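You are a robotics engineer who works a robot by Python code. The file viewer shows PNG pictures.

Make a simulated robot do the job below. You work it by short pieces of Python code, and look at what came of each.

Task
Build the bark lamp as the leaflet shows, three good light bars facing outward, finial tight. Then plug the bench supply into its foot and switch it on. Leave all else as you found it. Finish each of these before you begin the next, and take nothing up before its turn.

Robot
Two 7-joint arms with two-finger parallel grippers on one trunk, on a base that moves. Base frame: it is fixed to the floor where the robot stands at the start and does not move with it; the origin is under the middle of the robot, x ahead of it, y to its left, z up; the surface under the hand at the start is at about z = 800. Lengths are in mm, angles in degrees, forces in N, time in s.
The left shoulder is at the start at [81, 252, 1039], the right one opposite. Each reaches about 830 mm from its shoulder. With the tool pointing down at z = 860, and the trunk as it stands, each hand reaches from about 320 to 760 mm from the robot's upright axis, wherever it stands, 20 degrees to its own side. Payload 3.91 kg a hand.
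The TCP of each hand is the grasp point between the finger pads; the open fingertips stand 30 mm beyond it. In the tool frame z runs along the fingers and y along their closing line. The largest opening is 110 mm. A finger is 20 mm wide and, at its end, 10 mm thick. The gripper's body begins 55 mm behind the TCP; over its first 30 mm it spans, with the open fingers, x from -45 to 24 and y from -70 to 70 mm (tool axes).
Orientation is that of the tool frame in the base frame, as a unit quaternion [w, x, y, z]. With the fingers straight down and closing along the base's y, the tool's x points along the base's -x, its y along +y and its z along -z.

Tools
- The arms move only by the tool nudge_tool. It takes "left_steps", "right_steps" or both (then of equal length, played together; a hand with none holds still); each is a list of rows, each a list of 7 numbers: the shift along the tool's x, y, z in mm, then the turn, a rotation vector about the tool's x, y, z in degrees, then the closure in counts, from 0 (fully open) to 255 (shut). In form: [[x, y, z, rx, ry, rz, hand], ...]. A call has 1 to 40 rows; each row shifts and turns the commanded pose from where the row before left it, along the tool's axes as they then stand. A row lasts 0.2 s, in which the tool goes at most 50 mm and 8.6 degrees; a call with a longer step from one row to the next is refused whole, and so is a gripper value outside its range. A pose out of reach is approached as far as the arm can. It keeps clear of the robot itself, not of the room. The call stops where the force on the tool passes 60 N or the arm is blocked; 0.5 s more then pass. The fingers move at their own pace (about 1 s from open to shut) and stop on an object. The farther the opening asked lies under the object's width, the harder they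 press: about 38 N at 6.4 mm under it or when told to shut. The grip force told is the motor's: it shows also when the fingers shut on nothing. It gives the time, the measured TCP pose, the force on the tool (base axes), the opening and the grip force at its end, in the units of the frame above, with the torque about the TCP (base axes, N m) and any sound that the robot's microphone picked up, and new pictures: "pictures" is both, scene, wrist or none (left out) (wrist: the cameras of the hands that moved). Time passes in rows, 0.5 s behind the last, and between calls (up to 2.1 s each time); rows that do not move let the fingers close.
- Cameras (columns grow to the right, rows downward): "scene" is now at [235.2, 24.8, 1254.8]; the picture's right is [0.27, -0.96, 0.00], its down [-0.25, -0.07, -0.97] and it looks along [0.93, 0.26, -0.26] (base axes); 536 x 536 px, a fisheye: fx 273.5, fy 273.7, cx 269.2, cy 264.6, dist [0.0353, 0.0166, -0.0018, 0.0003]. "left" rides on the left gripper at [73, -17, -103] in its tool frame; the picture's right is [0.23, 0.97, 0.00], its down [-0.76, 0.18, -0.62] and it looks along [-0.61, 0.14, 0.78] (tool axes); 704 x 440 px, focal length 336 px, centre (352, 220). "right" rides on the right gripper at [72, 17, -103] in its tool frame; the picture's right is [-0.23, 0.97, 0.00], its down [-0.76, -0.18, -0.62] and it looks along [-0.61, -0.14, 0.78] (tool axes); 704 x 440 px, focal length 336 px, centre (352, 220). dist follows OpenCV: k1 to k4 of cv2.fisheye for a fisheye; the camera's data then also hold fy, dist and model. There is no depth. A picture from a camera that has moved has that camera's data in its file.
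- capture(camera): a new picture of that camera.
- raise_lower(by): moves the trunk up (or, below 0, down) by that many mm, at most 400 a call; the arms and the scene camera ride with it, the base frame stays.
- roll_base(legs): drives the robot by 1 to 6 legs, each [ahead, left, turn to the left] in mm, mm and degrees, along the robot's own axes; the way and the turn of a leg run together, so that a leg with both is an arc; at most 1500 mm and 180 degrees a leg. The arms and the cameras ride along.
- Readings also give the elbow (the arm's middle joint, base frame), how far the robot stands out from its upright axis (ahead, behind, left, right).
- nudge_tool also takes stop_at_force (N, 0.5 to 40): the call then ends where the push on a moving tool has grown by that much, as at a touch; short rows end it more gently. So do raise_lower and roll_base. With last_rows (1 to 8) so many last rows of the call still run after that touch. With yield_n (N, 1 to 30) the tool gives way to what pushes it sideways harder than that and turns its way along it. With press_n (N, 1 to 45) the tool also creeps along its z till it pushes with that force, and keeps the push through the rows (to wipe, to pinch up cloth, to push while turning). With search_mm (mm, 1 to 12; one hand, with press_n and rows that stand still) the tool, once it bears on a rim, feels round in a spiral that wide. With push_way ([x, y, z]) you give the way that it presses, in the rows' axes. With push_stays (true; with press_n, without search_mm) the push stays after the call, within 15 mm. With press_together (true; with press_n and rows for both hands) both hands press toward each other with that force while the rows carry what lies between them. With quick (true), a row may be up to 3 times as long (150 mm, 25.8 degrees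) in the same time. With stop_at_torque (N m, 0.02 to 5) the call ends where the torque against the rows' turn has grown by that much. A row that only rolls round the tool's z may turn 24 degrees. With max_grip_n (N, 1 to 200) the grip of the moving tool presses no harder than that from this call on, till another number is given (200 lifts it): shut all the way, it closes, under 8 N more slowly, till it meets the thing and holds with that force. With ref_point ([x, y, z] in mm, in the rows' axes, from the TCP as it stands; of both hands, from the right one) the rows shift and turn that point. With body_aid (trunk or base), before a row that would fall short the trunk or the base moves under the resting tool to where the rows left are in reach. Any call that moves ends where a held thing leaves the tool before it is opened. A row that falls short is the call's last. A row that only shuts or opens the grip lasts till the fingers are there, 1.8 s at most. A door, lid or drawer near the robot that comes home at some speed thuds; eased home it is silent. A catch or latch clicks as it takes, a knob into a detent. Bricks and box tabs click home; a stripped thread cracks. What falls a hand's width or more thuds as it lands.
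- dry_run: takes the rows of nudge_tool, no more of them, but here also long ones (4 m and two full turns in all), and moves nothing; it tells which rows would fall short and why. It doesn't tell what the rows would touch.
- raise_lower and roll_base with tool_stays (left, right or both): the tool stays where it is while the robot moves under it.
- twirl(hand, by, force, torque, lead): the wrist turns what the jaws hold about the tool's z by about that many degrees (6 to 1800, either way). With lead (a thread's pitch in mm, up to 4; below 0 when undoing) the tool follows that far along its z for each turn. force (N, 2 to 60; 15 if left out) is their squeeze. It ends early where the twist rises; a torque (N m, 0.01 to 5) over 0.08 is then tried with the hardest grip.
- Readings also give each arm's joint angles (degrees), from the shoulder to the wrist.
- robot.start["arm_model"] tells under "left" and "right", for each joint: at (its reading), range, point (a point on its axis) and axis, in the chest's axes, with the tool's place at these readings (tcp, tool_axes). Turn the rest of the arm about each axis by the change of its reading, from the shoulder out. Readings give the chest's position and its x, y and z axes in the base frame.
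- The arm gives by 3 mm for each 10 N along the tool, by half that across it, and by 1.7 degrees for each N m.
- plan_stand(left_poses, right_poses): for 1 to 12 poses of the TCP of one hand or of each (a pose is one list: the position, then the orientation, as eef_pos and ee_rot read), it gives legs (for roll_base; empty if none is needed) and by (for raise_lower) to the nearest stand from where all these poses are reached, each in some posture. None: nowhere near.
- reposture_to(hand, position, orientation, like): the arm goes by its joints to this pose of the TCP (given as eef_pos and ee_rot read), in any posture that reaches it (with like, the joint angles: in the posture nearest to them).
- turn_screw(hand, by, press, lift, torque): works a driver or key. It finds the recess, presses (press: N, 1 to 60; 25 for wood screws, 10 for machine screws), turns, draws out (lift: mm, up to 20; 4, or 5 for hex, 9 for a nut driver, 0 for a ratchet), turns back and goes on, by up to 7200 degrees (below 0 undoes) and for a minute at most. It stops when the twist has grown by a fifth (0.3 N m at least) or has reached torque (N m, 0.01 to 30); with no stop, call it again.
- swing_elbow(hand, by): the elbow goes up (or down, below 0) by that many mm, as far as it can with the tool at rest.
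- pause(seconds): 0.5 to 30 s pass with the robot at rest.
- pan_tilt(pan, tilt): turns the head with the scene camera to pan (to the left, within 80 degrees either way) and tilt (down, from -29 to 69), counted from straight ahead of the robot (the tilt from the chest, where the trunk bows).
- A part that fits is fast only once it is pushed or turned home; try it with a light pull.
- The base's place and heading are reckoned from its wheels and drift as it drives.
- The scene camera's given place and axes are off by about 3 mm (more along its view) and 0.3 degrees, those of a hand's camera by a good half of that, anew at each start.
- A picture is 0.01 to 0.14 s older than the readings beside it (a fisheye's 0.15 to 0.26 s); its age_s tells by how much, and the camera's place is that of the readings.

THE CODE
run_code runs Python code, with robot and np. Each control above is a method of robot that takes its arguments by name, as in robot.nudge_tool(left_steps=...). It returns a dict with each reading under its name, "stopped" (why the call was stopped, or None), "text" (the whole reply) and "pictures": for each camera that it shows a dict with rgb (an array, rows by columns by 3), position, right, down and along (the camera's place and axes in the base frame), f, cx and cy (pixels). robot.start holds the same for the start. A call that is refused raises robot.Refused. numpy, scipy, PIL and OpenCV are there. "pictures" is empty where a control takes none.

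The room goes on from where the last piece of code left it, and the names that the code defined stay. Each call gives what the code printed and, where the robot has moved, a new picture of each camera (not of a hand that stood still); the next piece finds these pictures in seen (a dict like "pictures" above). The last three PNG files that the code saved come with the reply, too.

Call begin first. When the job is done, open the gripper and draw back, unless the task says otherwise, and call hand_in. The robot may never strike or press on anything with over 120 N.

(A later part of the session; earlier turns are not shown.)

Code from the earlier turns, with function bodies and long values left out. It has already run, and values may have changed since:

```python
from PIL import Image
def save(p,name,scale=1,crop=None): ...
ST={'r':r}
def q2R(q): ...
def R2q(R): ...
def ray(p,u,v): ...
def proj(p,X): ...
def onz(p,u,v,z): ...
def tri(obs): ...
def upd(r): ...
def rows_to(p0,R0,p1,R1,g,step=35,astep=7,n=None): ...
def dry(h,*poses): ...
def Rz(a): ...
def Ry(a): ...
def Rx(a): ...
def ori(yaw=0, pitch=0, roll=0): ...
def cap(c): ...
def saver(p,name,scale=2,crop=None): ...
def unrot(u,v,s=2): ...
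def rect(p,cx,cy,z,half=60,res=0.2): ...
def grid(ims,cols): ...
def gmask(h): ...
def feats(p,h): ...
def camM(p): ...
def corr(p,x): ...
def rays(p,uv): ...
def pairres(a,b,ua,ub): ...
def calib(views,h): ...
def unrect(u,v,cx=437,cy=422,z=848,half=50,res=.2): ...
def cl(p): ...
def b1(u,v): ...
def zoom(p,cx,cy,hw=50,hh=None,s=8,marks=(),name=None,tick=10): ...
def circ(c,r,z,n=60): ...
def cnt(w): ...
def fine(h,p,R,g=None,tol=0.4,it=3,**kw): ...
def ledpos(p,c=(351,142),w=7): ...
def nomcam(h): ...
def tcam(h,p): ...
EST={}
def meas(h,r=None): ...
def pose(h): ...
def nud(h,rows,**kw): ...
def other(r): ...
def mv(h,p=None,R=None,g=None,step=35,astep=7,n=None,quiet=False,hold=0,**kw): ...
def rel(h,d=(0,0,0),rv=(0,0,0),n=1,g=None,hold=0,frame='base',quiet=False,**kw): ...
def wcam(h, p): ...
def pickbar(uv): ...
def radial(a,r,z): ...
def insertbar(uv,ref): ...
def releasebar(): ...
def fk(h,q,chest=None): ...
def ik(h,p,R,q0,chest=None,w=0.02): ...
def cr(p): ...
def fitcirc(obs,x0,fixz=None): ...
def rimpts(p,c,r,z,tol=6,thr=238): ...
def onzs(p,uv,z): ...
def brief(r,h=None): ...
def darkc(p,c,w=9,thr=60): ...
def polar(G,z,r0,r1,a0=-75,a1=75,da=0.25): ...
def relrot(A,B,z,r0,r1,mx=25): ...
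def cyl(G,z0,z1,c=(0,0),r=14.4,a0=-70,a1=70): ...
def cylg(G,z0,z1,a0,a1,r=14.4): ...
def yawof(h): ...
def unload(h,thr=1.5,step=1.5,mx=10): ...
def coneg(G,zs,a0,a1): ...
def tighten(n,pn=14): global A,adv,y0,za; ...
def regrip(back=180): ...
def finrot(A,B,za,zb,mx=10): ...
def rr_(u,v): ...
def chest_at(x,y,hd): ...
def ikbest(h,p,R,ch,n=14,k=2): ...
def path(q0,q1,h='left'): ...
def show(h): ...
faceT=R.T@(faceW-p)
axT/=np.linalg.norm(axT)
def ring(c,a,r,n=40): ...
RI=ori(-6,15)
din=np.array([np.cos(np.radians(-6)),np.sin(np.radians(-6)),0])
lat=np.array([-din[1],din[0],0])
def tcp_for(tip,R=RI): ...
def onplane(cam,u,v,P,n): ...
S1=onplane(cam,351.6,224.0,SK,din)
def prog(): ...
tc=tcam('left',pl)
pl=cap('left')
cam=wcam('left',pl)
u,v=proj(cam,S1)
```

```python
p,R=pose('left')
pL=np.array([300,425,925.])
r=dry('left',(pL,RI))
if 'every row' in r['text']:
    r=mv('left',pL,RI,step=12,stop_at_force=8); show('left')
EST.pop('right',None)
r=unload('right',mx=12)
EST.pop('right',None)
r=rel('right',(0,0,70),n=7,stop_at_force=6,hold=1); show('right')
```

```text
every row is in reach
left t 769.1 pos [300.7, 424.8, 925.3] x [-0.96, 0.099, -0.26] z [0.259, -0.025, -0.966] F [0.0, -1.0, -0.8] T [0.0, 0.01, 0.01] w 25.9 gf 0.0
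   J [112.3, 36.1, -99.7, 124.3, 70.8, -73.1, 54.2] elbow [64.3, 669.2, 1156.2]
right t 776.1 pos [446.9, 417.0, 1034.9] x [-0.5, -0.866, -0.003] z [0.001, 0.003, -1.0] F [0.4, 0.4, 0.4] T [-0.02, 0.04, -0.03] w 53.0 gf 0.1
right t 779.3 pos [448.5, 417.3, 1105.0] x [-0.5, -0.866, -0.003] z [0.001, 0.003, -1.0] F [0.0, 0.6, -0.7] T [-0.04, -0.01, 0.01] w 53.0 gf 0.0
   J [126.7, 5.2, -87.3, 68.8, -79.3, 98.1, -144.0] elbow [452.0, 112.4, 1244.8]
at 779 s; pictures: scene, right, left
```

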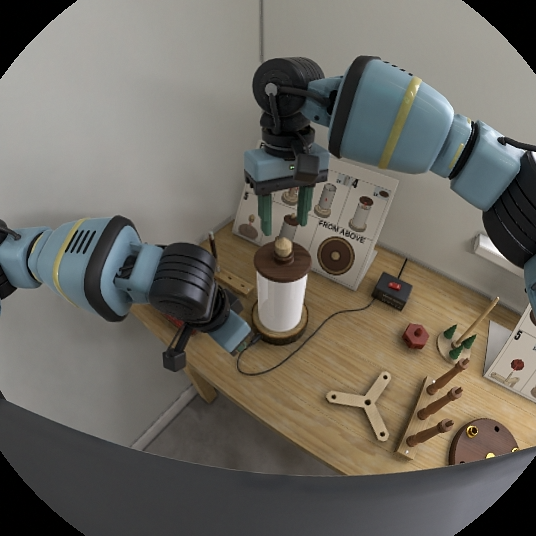

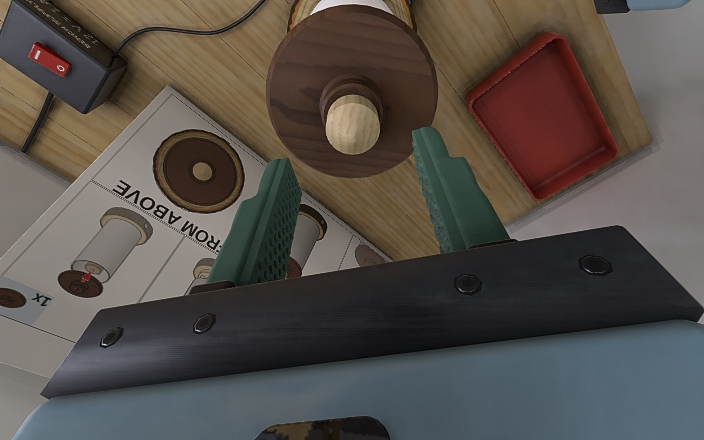

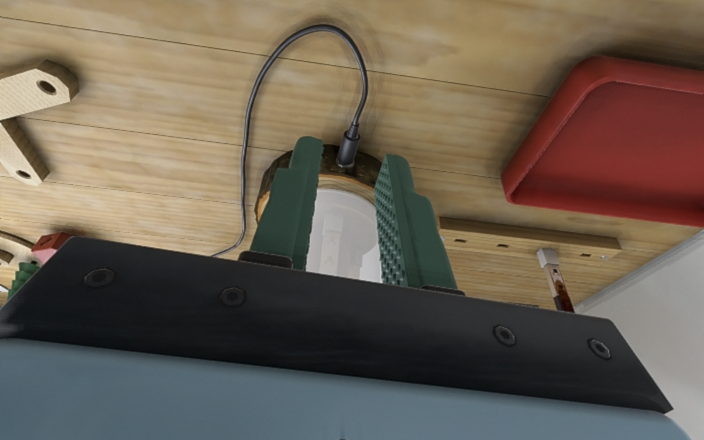

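```python
pr=cap('right'); c0=wcam('right',pr)
zoom(c0,55,60,55,55,9,name='a.png')
print(onz(c0,49,61,850))
for yaw in (0,20,40):
  for pit in (0,15):
    print(yaw,pit); dry('right',((560,260,1105),ori(yaw,pit)),((660,220,960),ori(yaw,pit)),((672,215,880),ori(yaw,pit)))
```

```text
[672.82 219.94 850.  ]
0 0
every row is in reach
0 15
every row is in reach
20 0
every row is in reach
20 15
every row is in reach
40 0
every row is in reach
40 15
every row is in reach
at 779 s; pictures: scene, a.png
```

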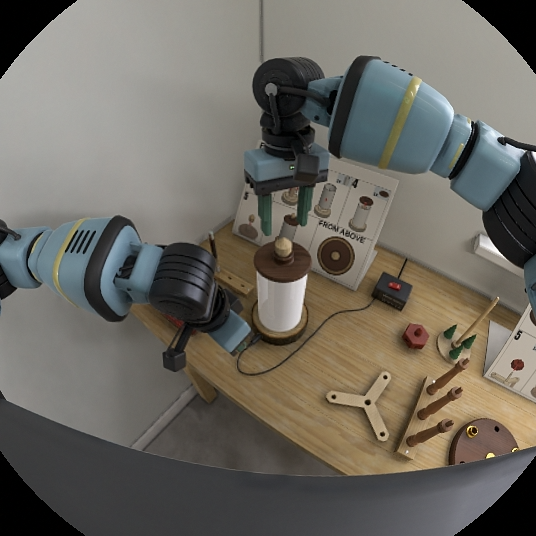

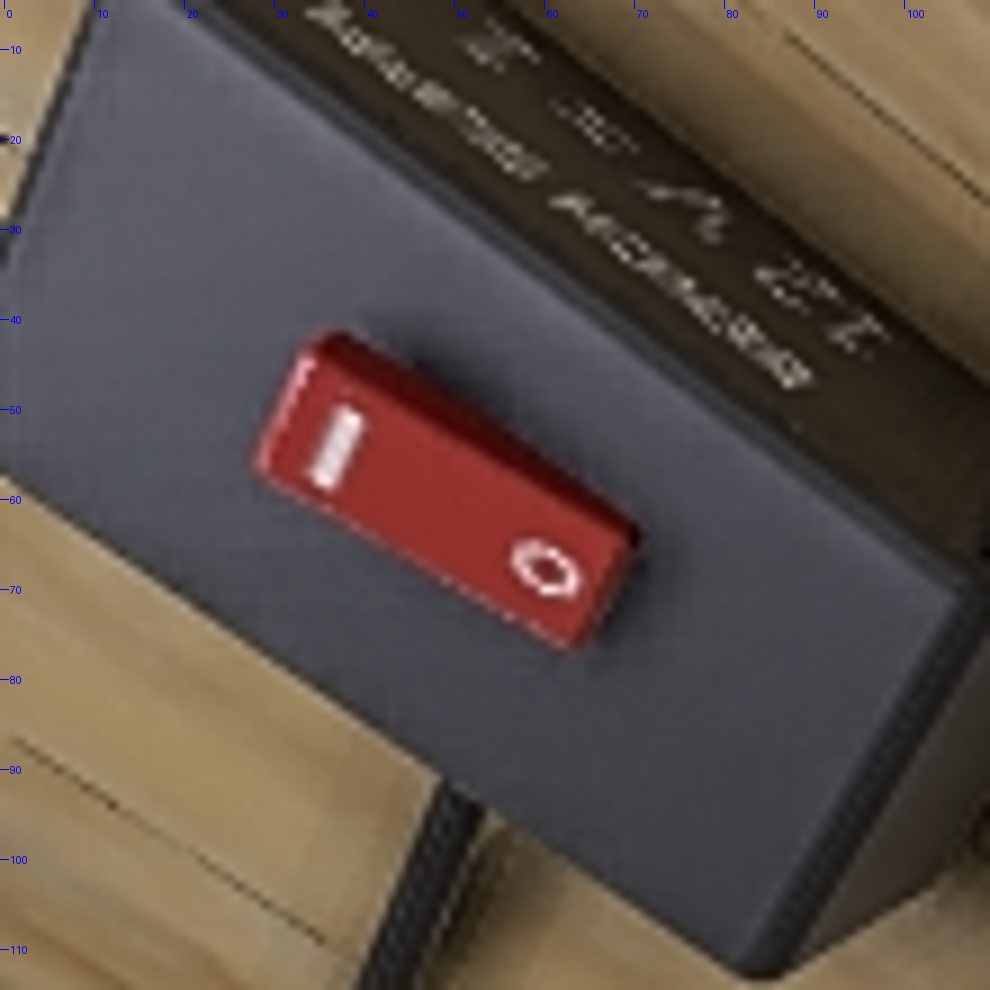

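```python
RS=ori(0,0)
r=mv('right',(560,240,1110),ori(20),step=25,astep=5); show('right')
r=mv('right',(660,205,1000),RS,g=255,step=20,astep=4,hold=2); show('right')
pr=cap('right'); c1=wcam('right',pr)
u,v=proj(c1,np.array([672.8,220,850.])); print(u,v)
zoom(c1,u,v,55,55,9,name='a.png');
```

```text
right t 781.6 pos [558.5, 239.8, 1109.9] x [-0.939, -0.344, 0.002] z [-0.002, 0.002, -1.0] F [-0.3, -0.4, -0.5] T [0.0, -0.01, 0.02] w 53.0 gf 0.0
   J [127.4, 35.7, -88.7, 87.1, -78.9, 99.9, -116.3] elbow [496.4, -56.0, 1240.0]
right t 783.7 pos [660.7, 205.2, 1000.8] x [-1.0, -0.006, 0.006] z [-0.006, -0.002, -1.0] F [0.5, 0.3, -1.0] T [0.01, -0.01, 0.0] w 0.2 gf 27.1
   J [119.3, 37.2, -95.2, 71.2, -85.0, 89.8, -115.1] elbow [503.0, -62.9, 1191.1]
375.27505703744987 95.18025112260543
at 784 s; pictures: scene, right, a.png
```

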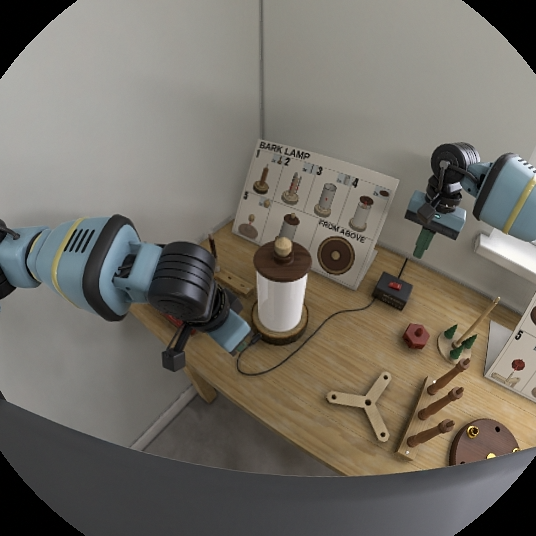

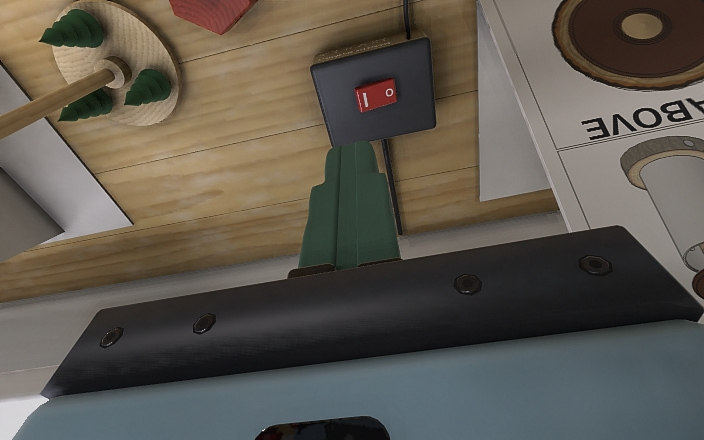

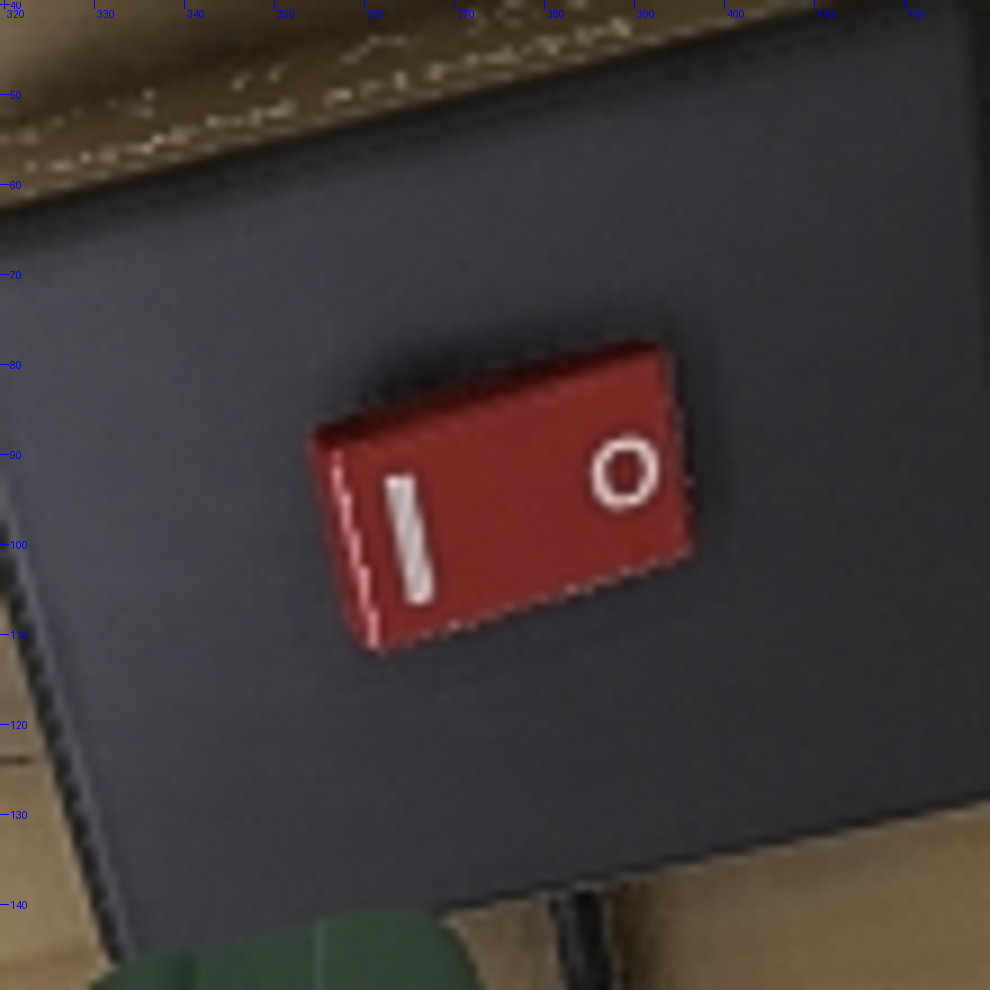

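```python
I=tri([(c0,37.0,54.3),(c1,365.0,99.5)]); O=tri([(c0,60.0,67.6),(c1,389.0,91.9)]); print(I,O)
print(tri([(c0,28.3,56.5),(c1,361.3,111.8)]),tri([(c0,63.5,76.8),(c1,396.2,100.6)]))
print('box',tri([(c0,84,112.5),(c1,437,125.5)]))
I=I[0];O=O[0]; ax=(I-O); ax[2]=0; ax/=np.linalg.norm(ax); print(ax)
# closed fingertips: 20 x 20 mm; centre them 5 mm beyond the I mark
aim=I+5*ax
r=mv('right',aim+[0,0,36+25],RS,step=12,hold=2,stop_at_force=6); show('right')
pr=cap('right'); c2=wcam('right',pr)
u,v=proj(c2,I); print(u,v)
zoom(c2,u,v+10,60,55,8,marks=[I,O,aim],name='a.png');
```

```text
(array([672.67, 211.59, 853.22]), [array([0.3, 0.7]), array([-0.7, -0.4])]) (array([672.36, 229.87, 849.67]), [array([0.2, 0.7]), array([-0.8, -0.5])])
(array([680.72, 206.84, 853.83]), [array([0.4, 0.9]), array([-0.9, -0.6])]) (array([681.01, 234.42, 847.23]), [array([0.1, 0.5]), array([-0.5, -0.3])])
box (array([708.36, 262.95, 844.44]), [array([0.1, 1.4]), array([-1.3, -1.2])])
[ 0.02 -1.    0.  ]
right t 787.8 pos [673.5, 206.4, 913.2] x [-1.0, 0.002, 0.002] z [-0.002, -0.002, -1.0] F [0.3, -0.5, -0.5] T [0.03, 0.02, -0.02] w 0.2 gf 27.1
   J [111.0, 35.1, -96.6, 66.1, -88.7, 81.5, -117.6] elbow [503.8, -49.2, 1147.9]
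361.0464712220532 132.3164808879587
at 788 s; pictures: scene, right, a.png
```

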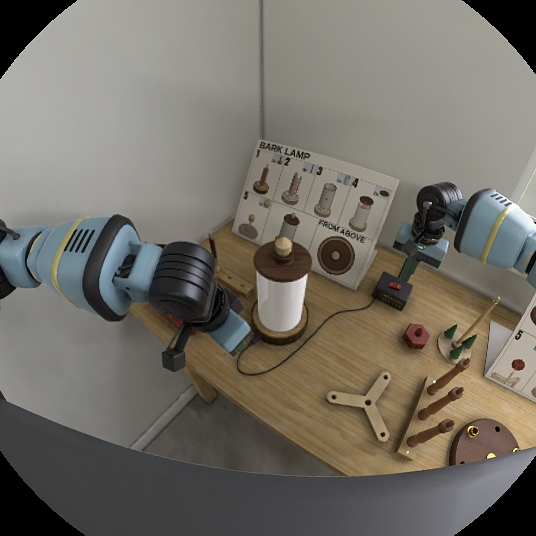

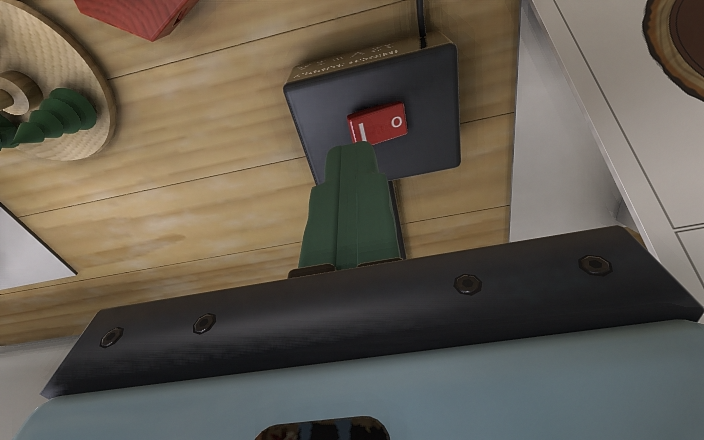

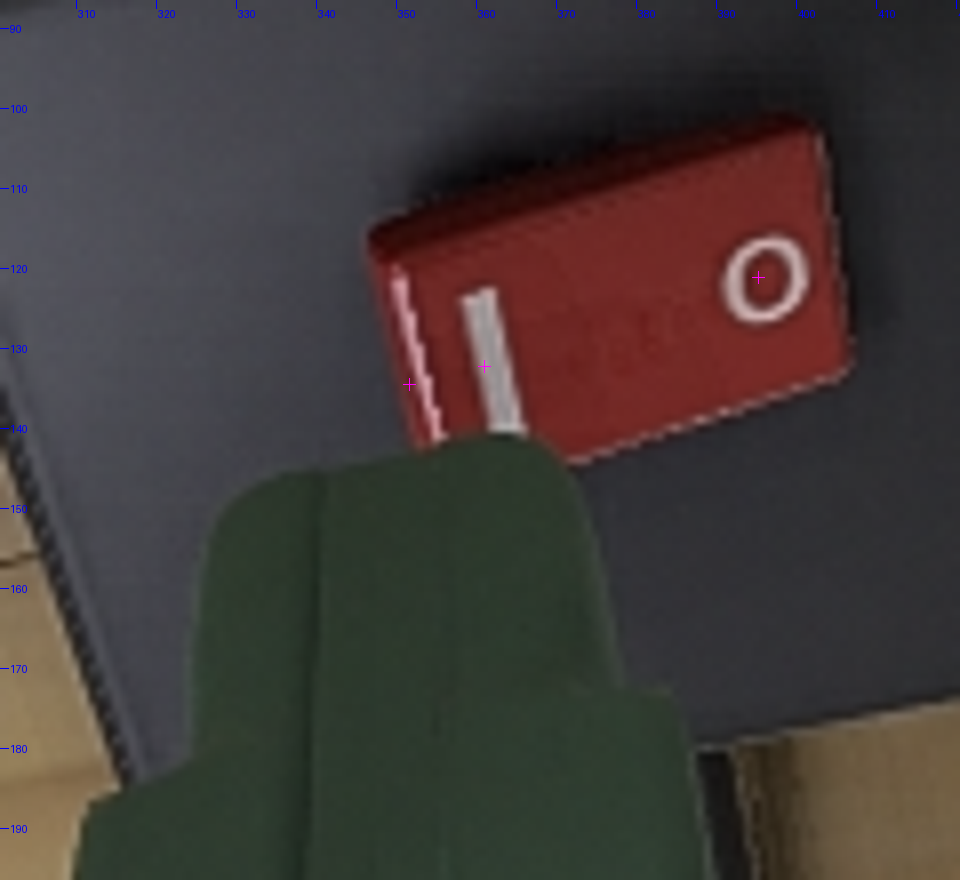

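```python
r=mv('right',np.array([672.7,206.3,890]),RS,step=8,hold=1,stop_at_force=4)
r=rel('right',(0,0,-16),n=20,stop_at_force=9)
print([l for l in r['text'].split('\n') if 'heard' in l])
```

```text
right t 789.2 pos [672.7, 206.8, 889.1] x [-1.0, 0.002, -0.0] z [-0.0, -0.002, -1.0] F [0.0, -0.4, -0.8] T [-0.01, 0.01, 0.02] w 0.2 gf 27.0
right t 793.4 pos [673.3, 205.6, 875.2] x [-1.0, 0.002, 0.0] z [0.0, 0.0, -1.0] F [-0.8, -1.2, 3.9] T [0.0, 0.02, -0.02] w 0.2 gf 27.5
  | heard: click, click, click
['heard: click, click, click']
at 793 s; pictures: scene, right
```

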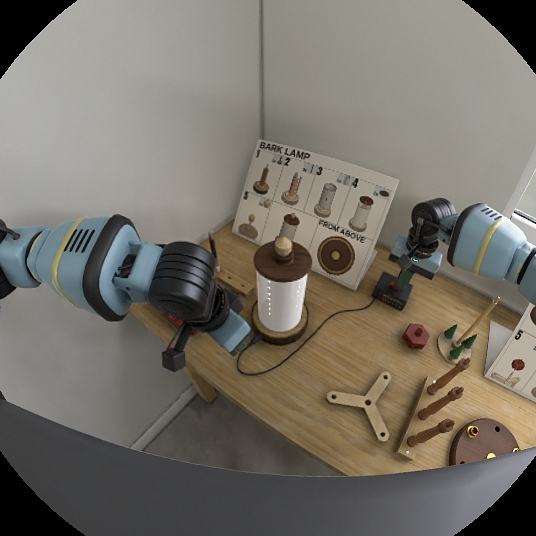

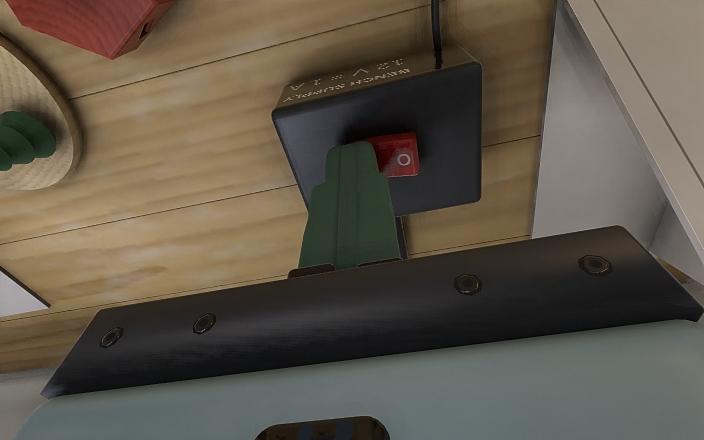

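```python
EST.pop('right',None)
r=rel('right',(0,0,38),n=5,hold=2)
pr=cap('right'); c3=wcam('right',pr)
zoom(c3,365,135,60,55,8,marks=[I,O],name='a.png')
ps=cap('scene'); Image.fromarray(ps['rgb']).crop((220,220,350,380)).resize((780,960),Image.BICUBIC).save('b.png')
```

```text
right t 795.0 pos [672.5, 206.6, 910.0] x [-1.0, 0.002, 0.002] z [-0.002, -0.002, -1.0] F [0.0, 0.5, 1.2] T [0.0, 0.0, 0.0] w 0.2 gf 26.8
at 795 s; pictures: scene, right, a.png, b.png
```

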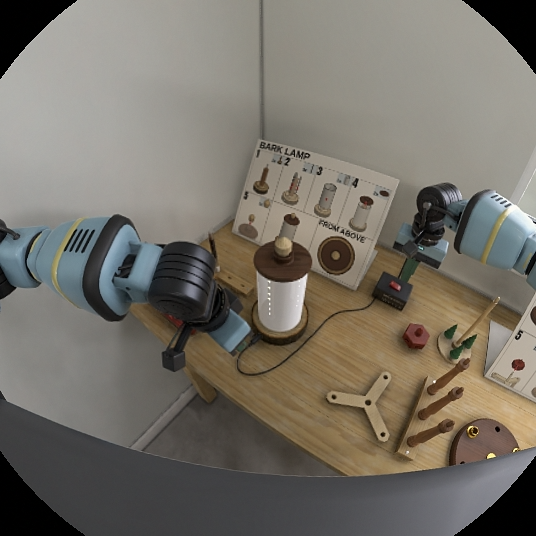

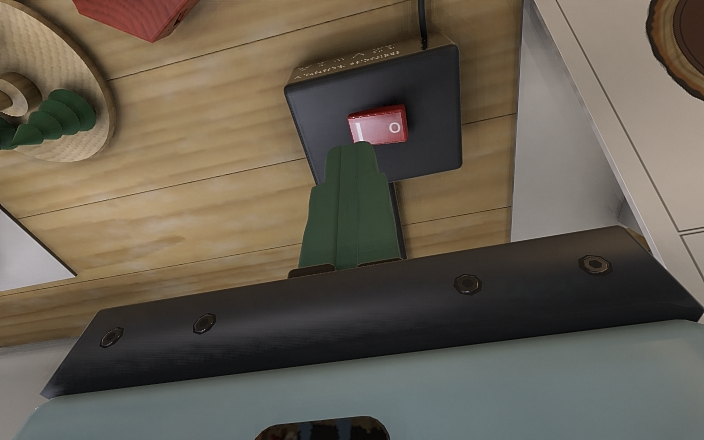

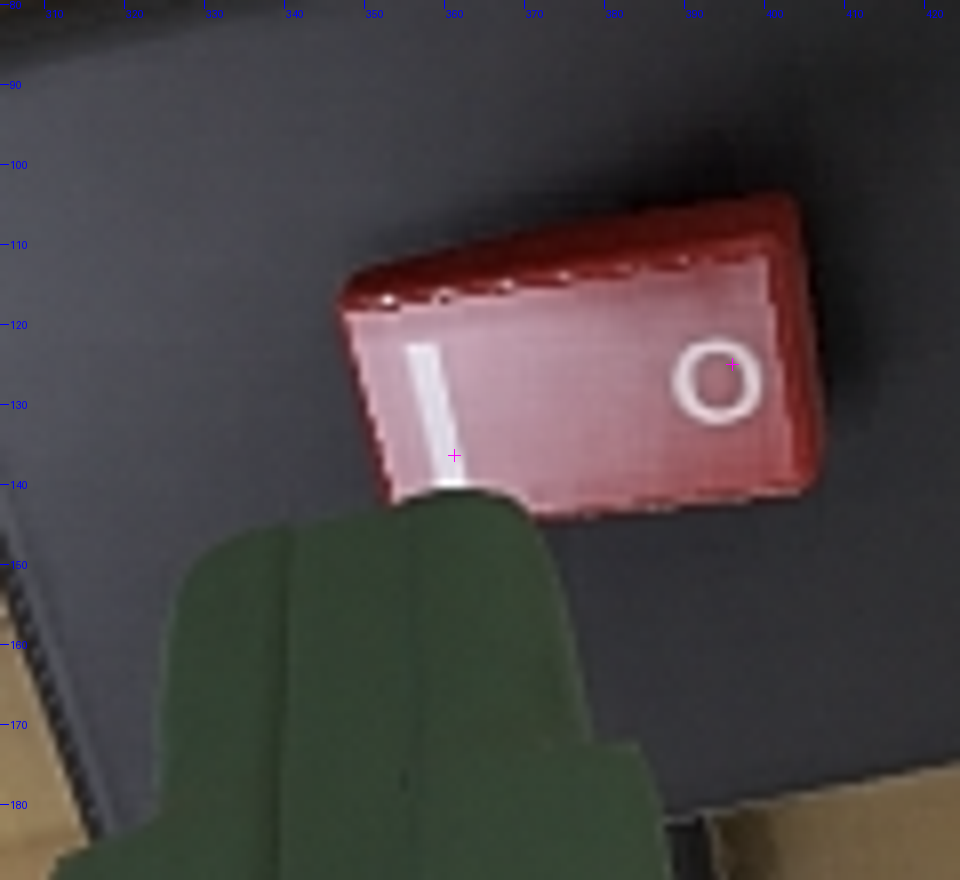

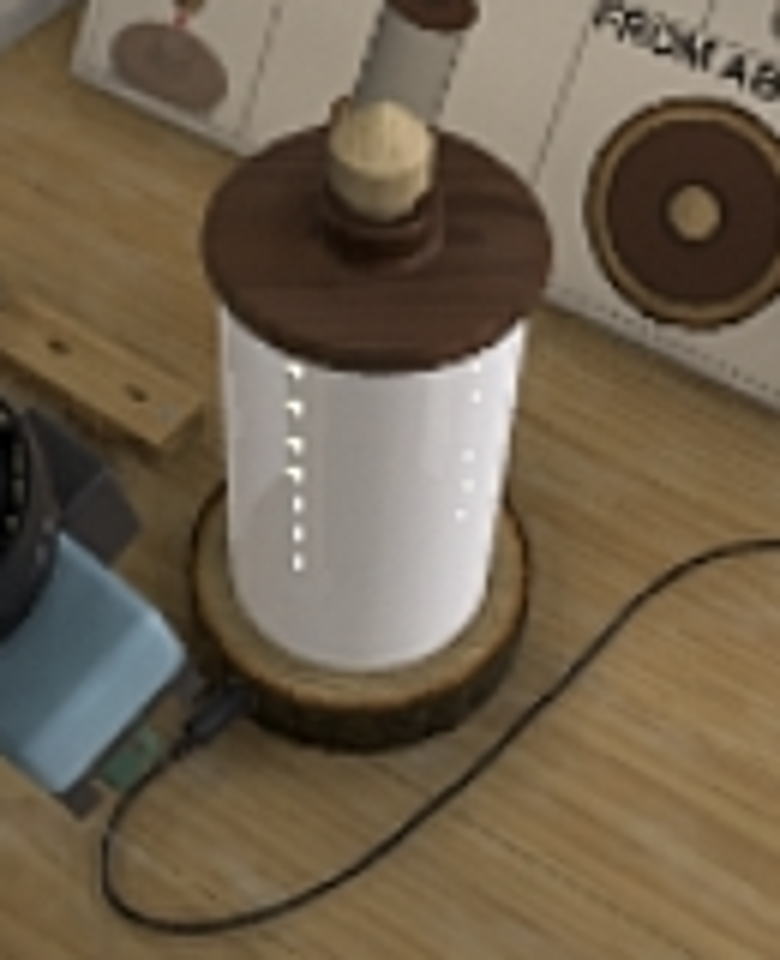

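```python
r=mv('right',(640,215,1060),RS,g=cnt(60),step=25)
r=mv('right',(560,280,1140),RS,step=25); show('right')
for P in ((540,470,1140),(520,450,1140),(500,440,1140)):
    print(P); r=dry('right',((560,280,1140),ori(-70)),((560,280,1140),ori(-140)),(P,ori(-140)))
```

```text
right t 796.9 pos [639.7, 215.5, 1061.0] x [-1.0, 0.002, -0.004] z [0.004, 0.004, -1.0] F [-0.2, 0.9, 0.1] T [0.03, 0.01, 0.04] w 59.9 gf 0.1
right t 798.4 pos [557.8, 279.0, 1139.7] x [-1.0, 0.002, -0.004] z [0.004, 0.002, -1.0] F [-0.1, 0.1, -0.2] T [0.03, 0.03, 0.03] w 59.9 gf 0.1
   J [131.7, 27.9, -89.7, 77.4, -76.5, 101.7, -97.6] elbow [489.3, -14.5, 1260.7]
(540, 470, 1140)
right hand would fall short: row 10 (row 10: the arm is stretched; short by 30.0 mm and 0.0 degrees; no clear posture reaches the last pose from here; it does with the base 100.0 mm ahead and 0.0 to the left; it does with the tool turned by [30.0, -3.0, 0.0] degrees about the base axes; with body_aid the robot looks for a place from which the rows are in reach)
(520, 450, 1140)
every row is in reach
(500, 440, 1140)
every row is in reach
at 798 s; pictures: scene, right
```

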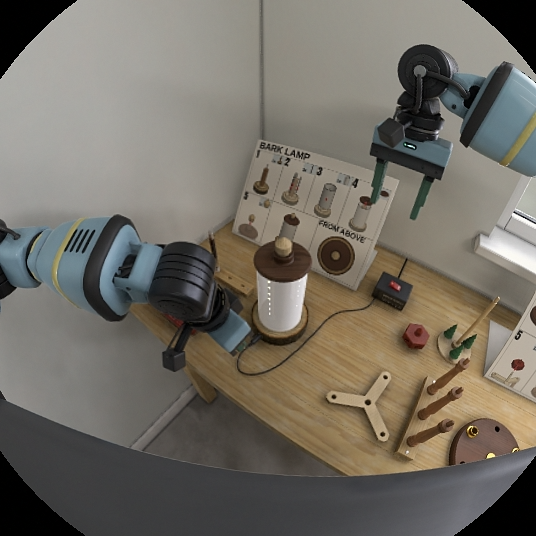

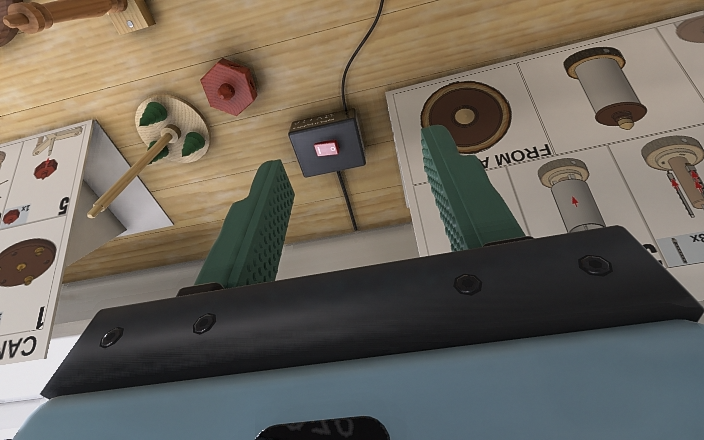

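```python
r=mv('right',(560,280,1140),ori(-70),astep=7)
r=mv('right',(560,280,1140),ori(-140),astep=7)
r=mv('right',(520,450,1140),ori(-140),step=20,hold=2); show('right')
pr=cap('right'); c4=wcam('right',pr)
u,v=proj(c4,np.array([446.5,418,930.])); print(u,v)
zoom(c4,u,v,90,80,6,tick=20,name='a.png');
```

```text
right t 800.8 pos [561.8, 280.2, 1140.1] x [-0.341, 0.94, -0.004] z [-0.001, -0.004, -1.0] F [1.0, -0.2, 0.1] T [0.02, -0.03, 0.03] w 59.9 gf 0.2
right t 803.2 pos [561.2, 281.6, 1139.8] x [0.766, 0.643, -0.004] z [-0.004, -0.001, -1.0] F [0.1, 0.1, 0.2] T [0.0, 0.0, 0.0] w 59.9 gf 0.0
right t 805.6 pos [519.6, 448.9, 1140.2] x [0.763, 0.646, -0.003] z [-0.004, 0.001, -1.0] F [-0.3, 0.0, -0.7] T [-0.01, 0.0, 0.02] w 59.9 gf 0.1
   J [131.9, -10.3, -100.2, 27.4, -69.5, 100.1, 29.0] elbow [386.9, 179.2, 1266.8]
347.13672644438236 145.87035647360193
at 806 s; pictures: scene, right, a.png
```

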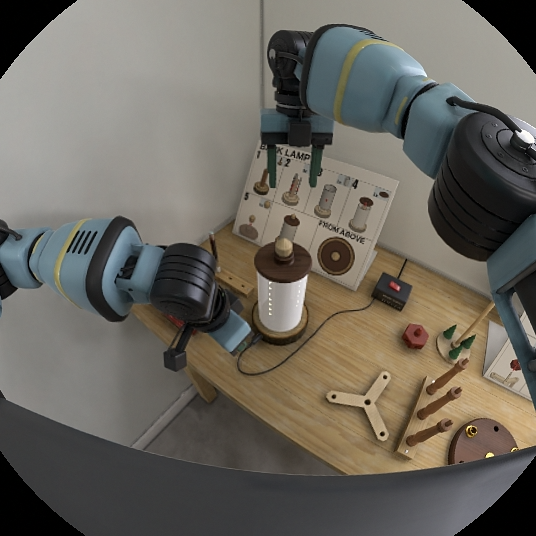

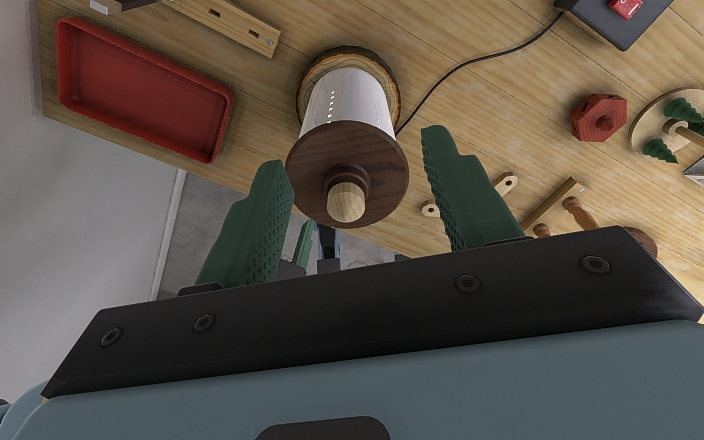

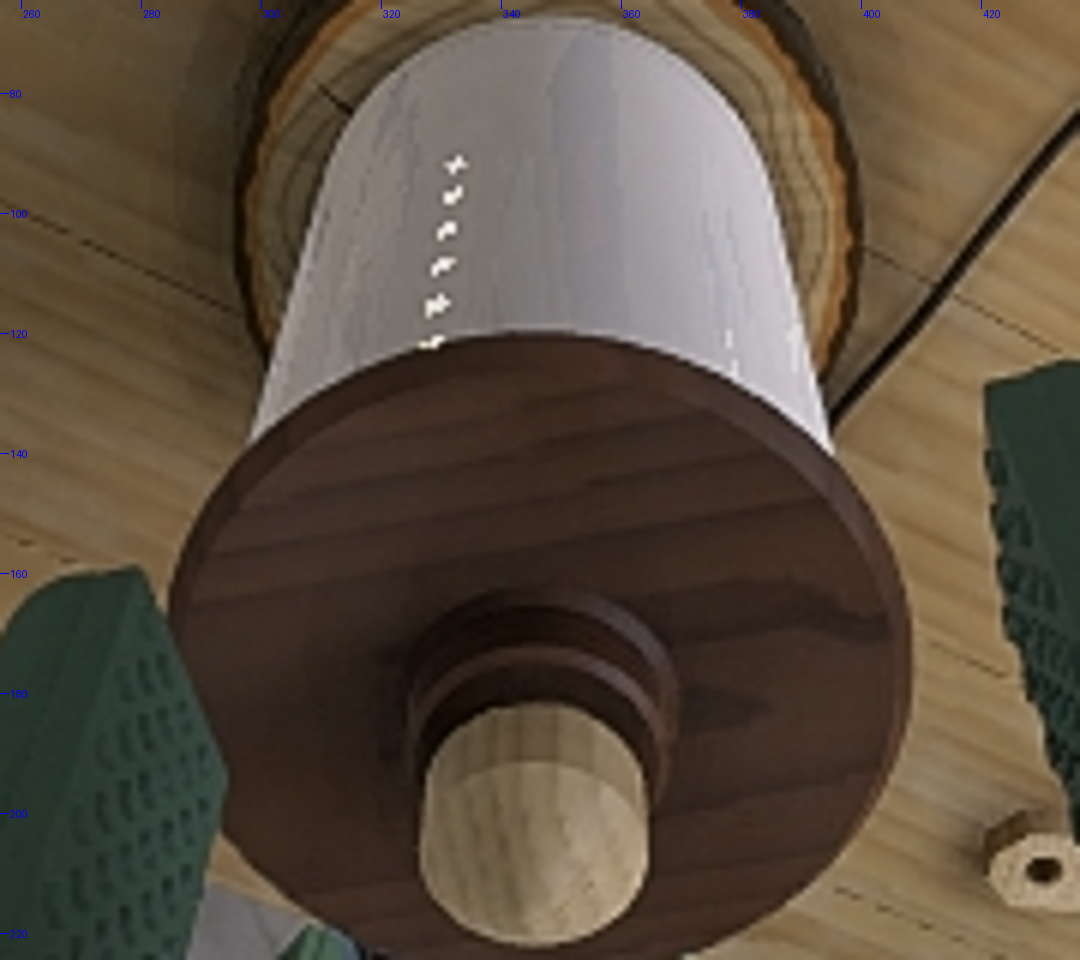

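```python
r=mv('right',(520,250,1140),ori(-140),step=25)
r=mv('right',(520,200,1140),ori(-60),astep=7)
r=mv('right',(480,80,1140),ori(10),g=0,astep=7,step=20,hold=2); show('right')
pL=np.array([275,400,975.])
r=dry('left',(pL,ori(5,15)))
if 'every row' in r['text']:
    r=mv('left',pL,ori(5,15),g=0,step=10,astep=3,stop_at_force=8,hold=3)
else:
    r=rel('left',(0,0,0),g=0,hold=4)
show('left')
r=other(robot.pause(seconds=2))
ps=cap('scene'); Image.fromarray(ps['rgb']).resize((1072,1072),Image.BICUBIC).save('a.png')
pl=cap('left'); Image.fromarray(pl['rgb']).rotate(180).resize((1408,880),Image.BICUBIC).save('b.png')
Image.fromarray(robot.start['pictures']['scene']['rgb']).resize((1072,1072),Image.BICUBIC).save('c.png')
```

```text
right t 807.7 pos [519.8, 250.0, 1139.5] x [0.763, 0.646, 0.004] z [0.004, 0.001, -1.0] F [0.1, -0.2, 0.3] T [0.02, 0.0, -0.02] w 59.9 gf 0.1
right t 810.5 pos [519.6, 199.7, 1139.7] x [-0.504, 0.864, -0.001] z [0.005, 0.001, -1.0] F [-1.2, 0.6, 0.2] T [0.02, 0.02, -0.02] w 59.9 gf 0.0
right t 813.0 pos [480.1, 81.1, 1140.6] x [-0.985, -0.171, 0.002] z [-0.002, -0.002, -1.0] F [0.7, 0.3, 0.0] T [0.0, 0.01, 0.03] w 109.9 gf 0.0
   J [133.5, 63.0, -83.4, 119.4, -69.3, 106.5, -98.6] elbow [463.3, -211.7, 1234.5]
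every row is in reach
left t 816.8 pos [275.0, 400.8, 974.9] x [-0.964, -0.082, -0.254] z [0.253, 0.019, -0.967] F [0.5, 0.3, -0.6] T [-0.01, 0.03, 0.03] w 109.6 gf 0.0
   J [115.9, 33.9, -94.7, 131.3, 75.3, -81.4, 72.3] elbow [77.0, 663.7, 1180.7]
at 819 s; pictures: scene, right, left, a.png, b.png, c.png
```

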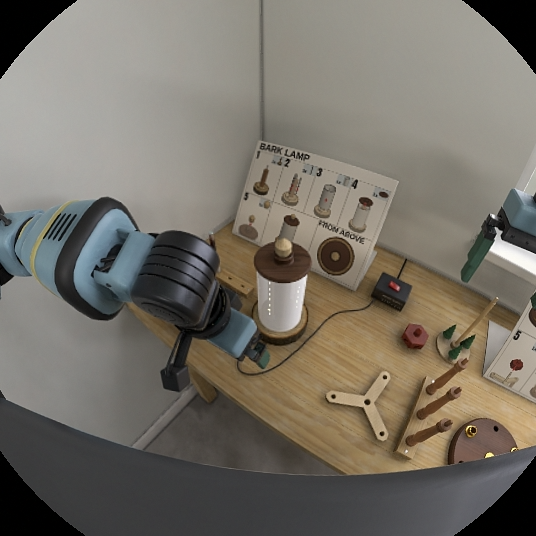

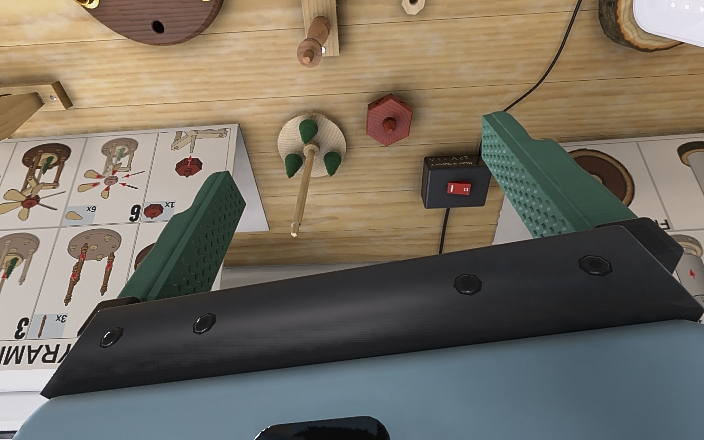

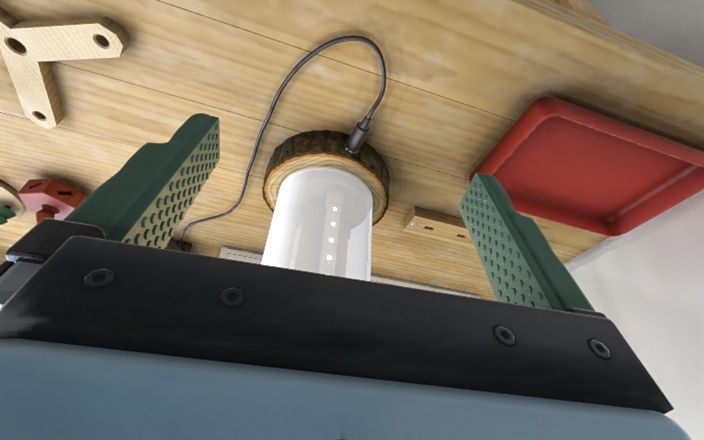

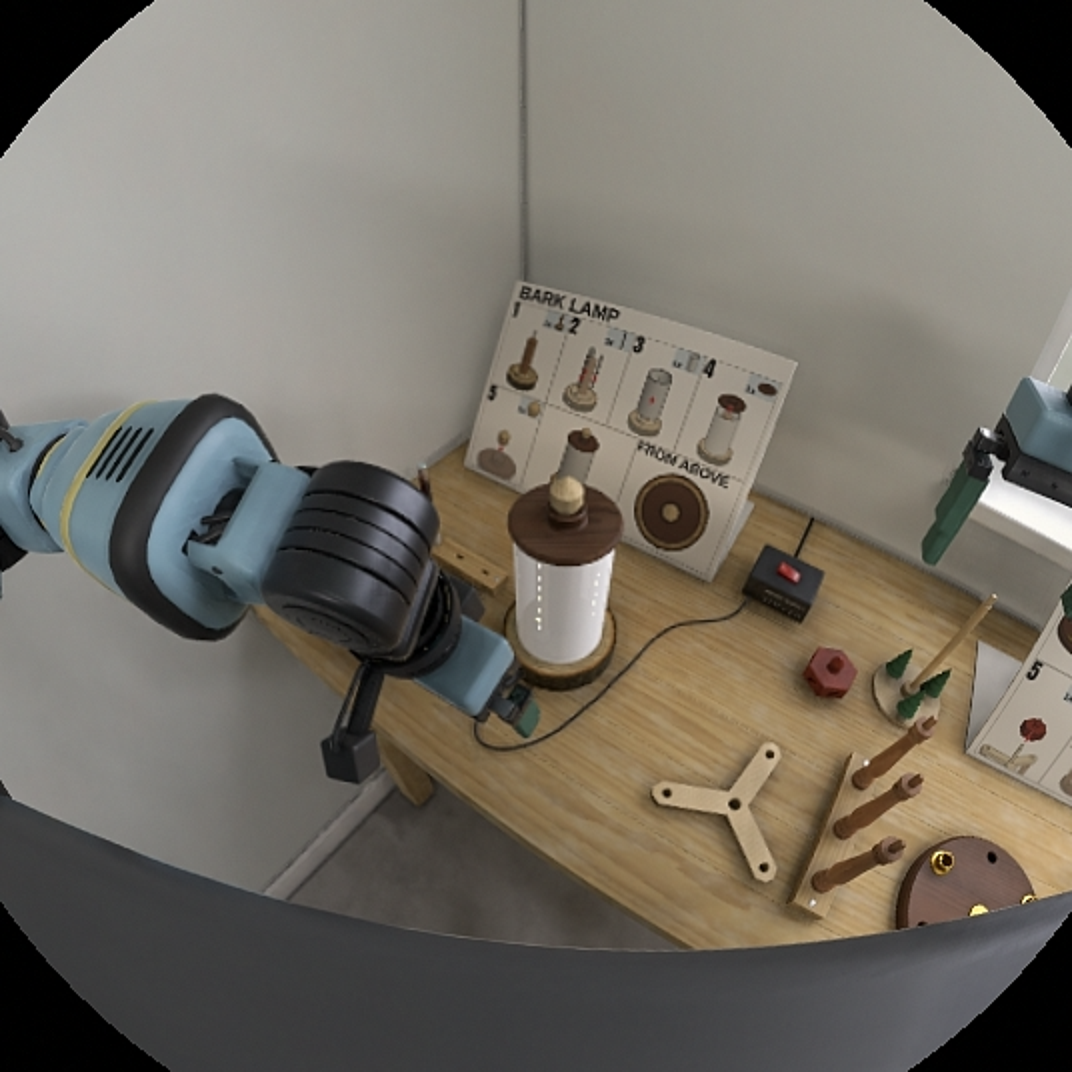

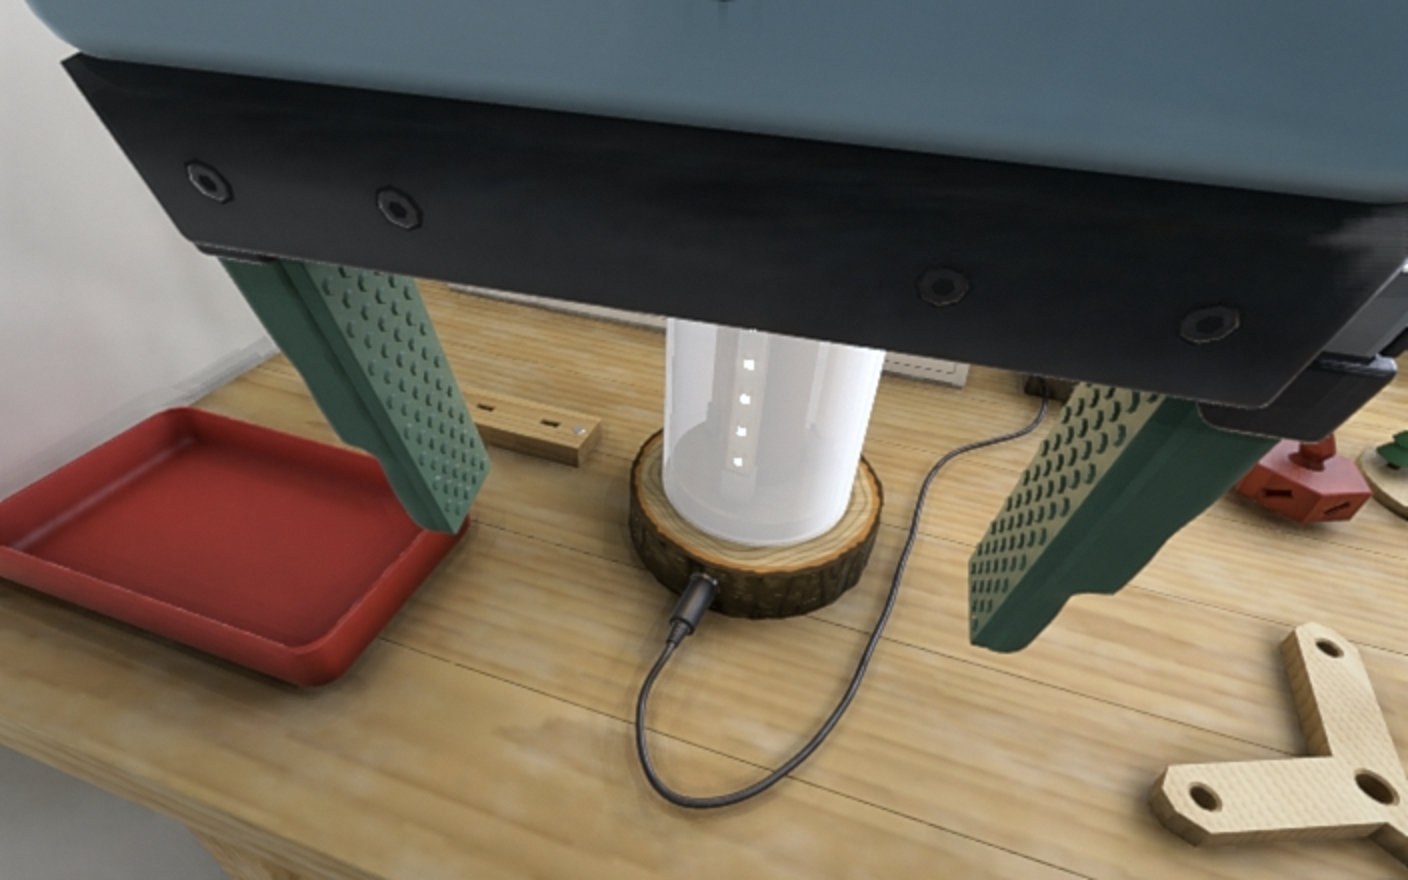

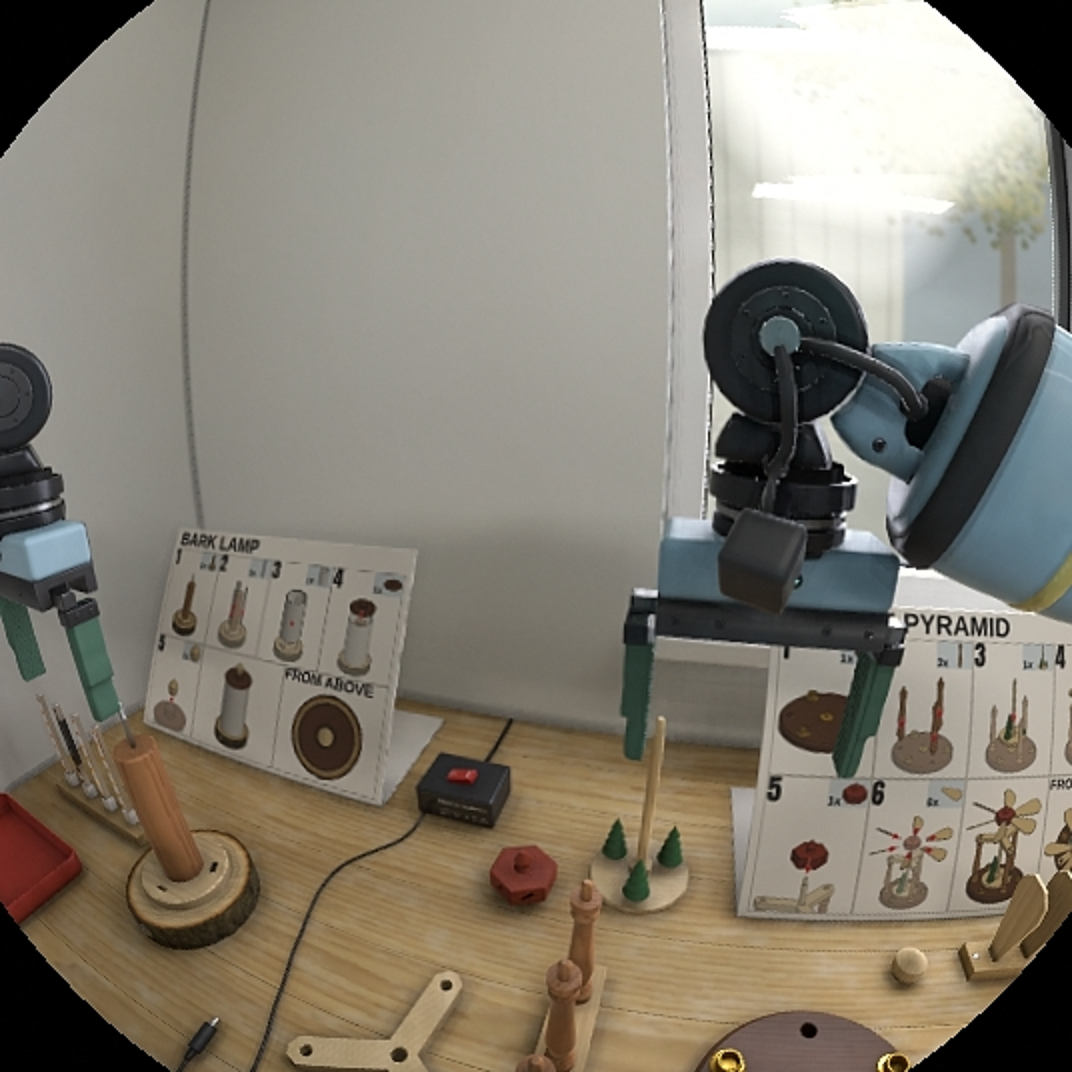

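Request:
hand_in()

```text
Handed in.
```

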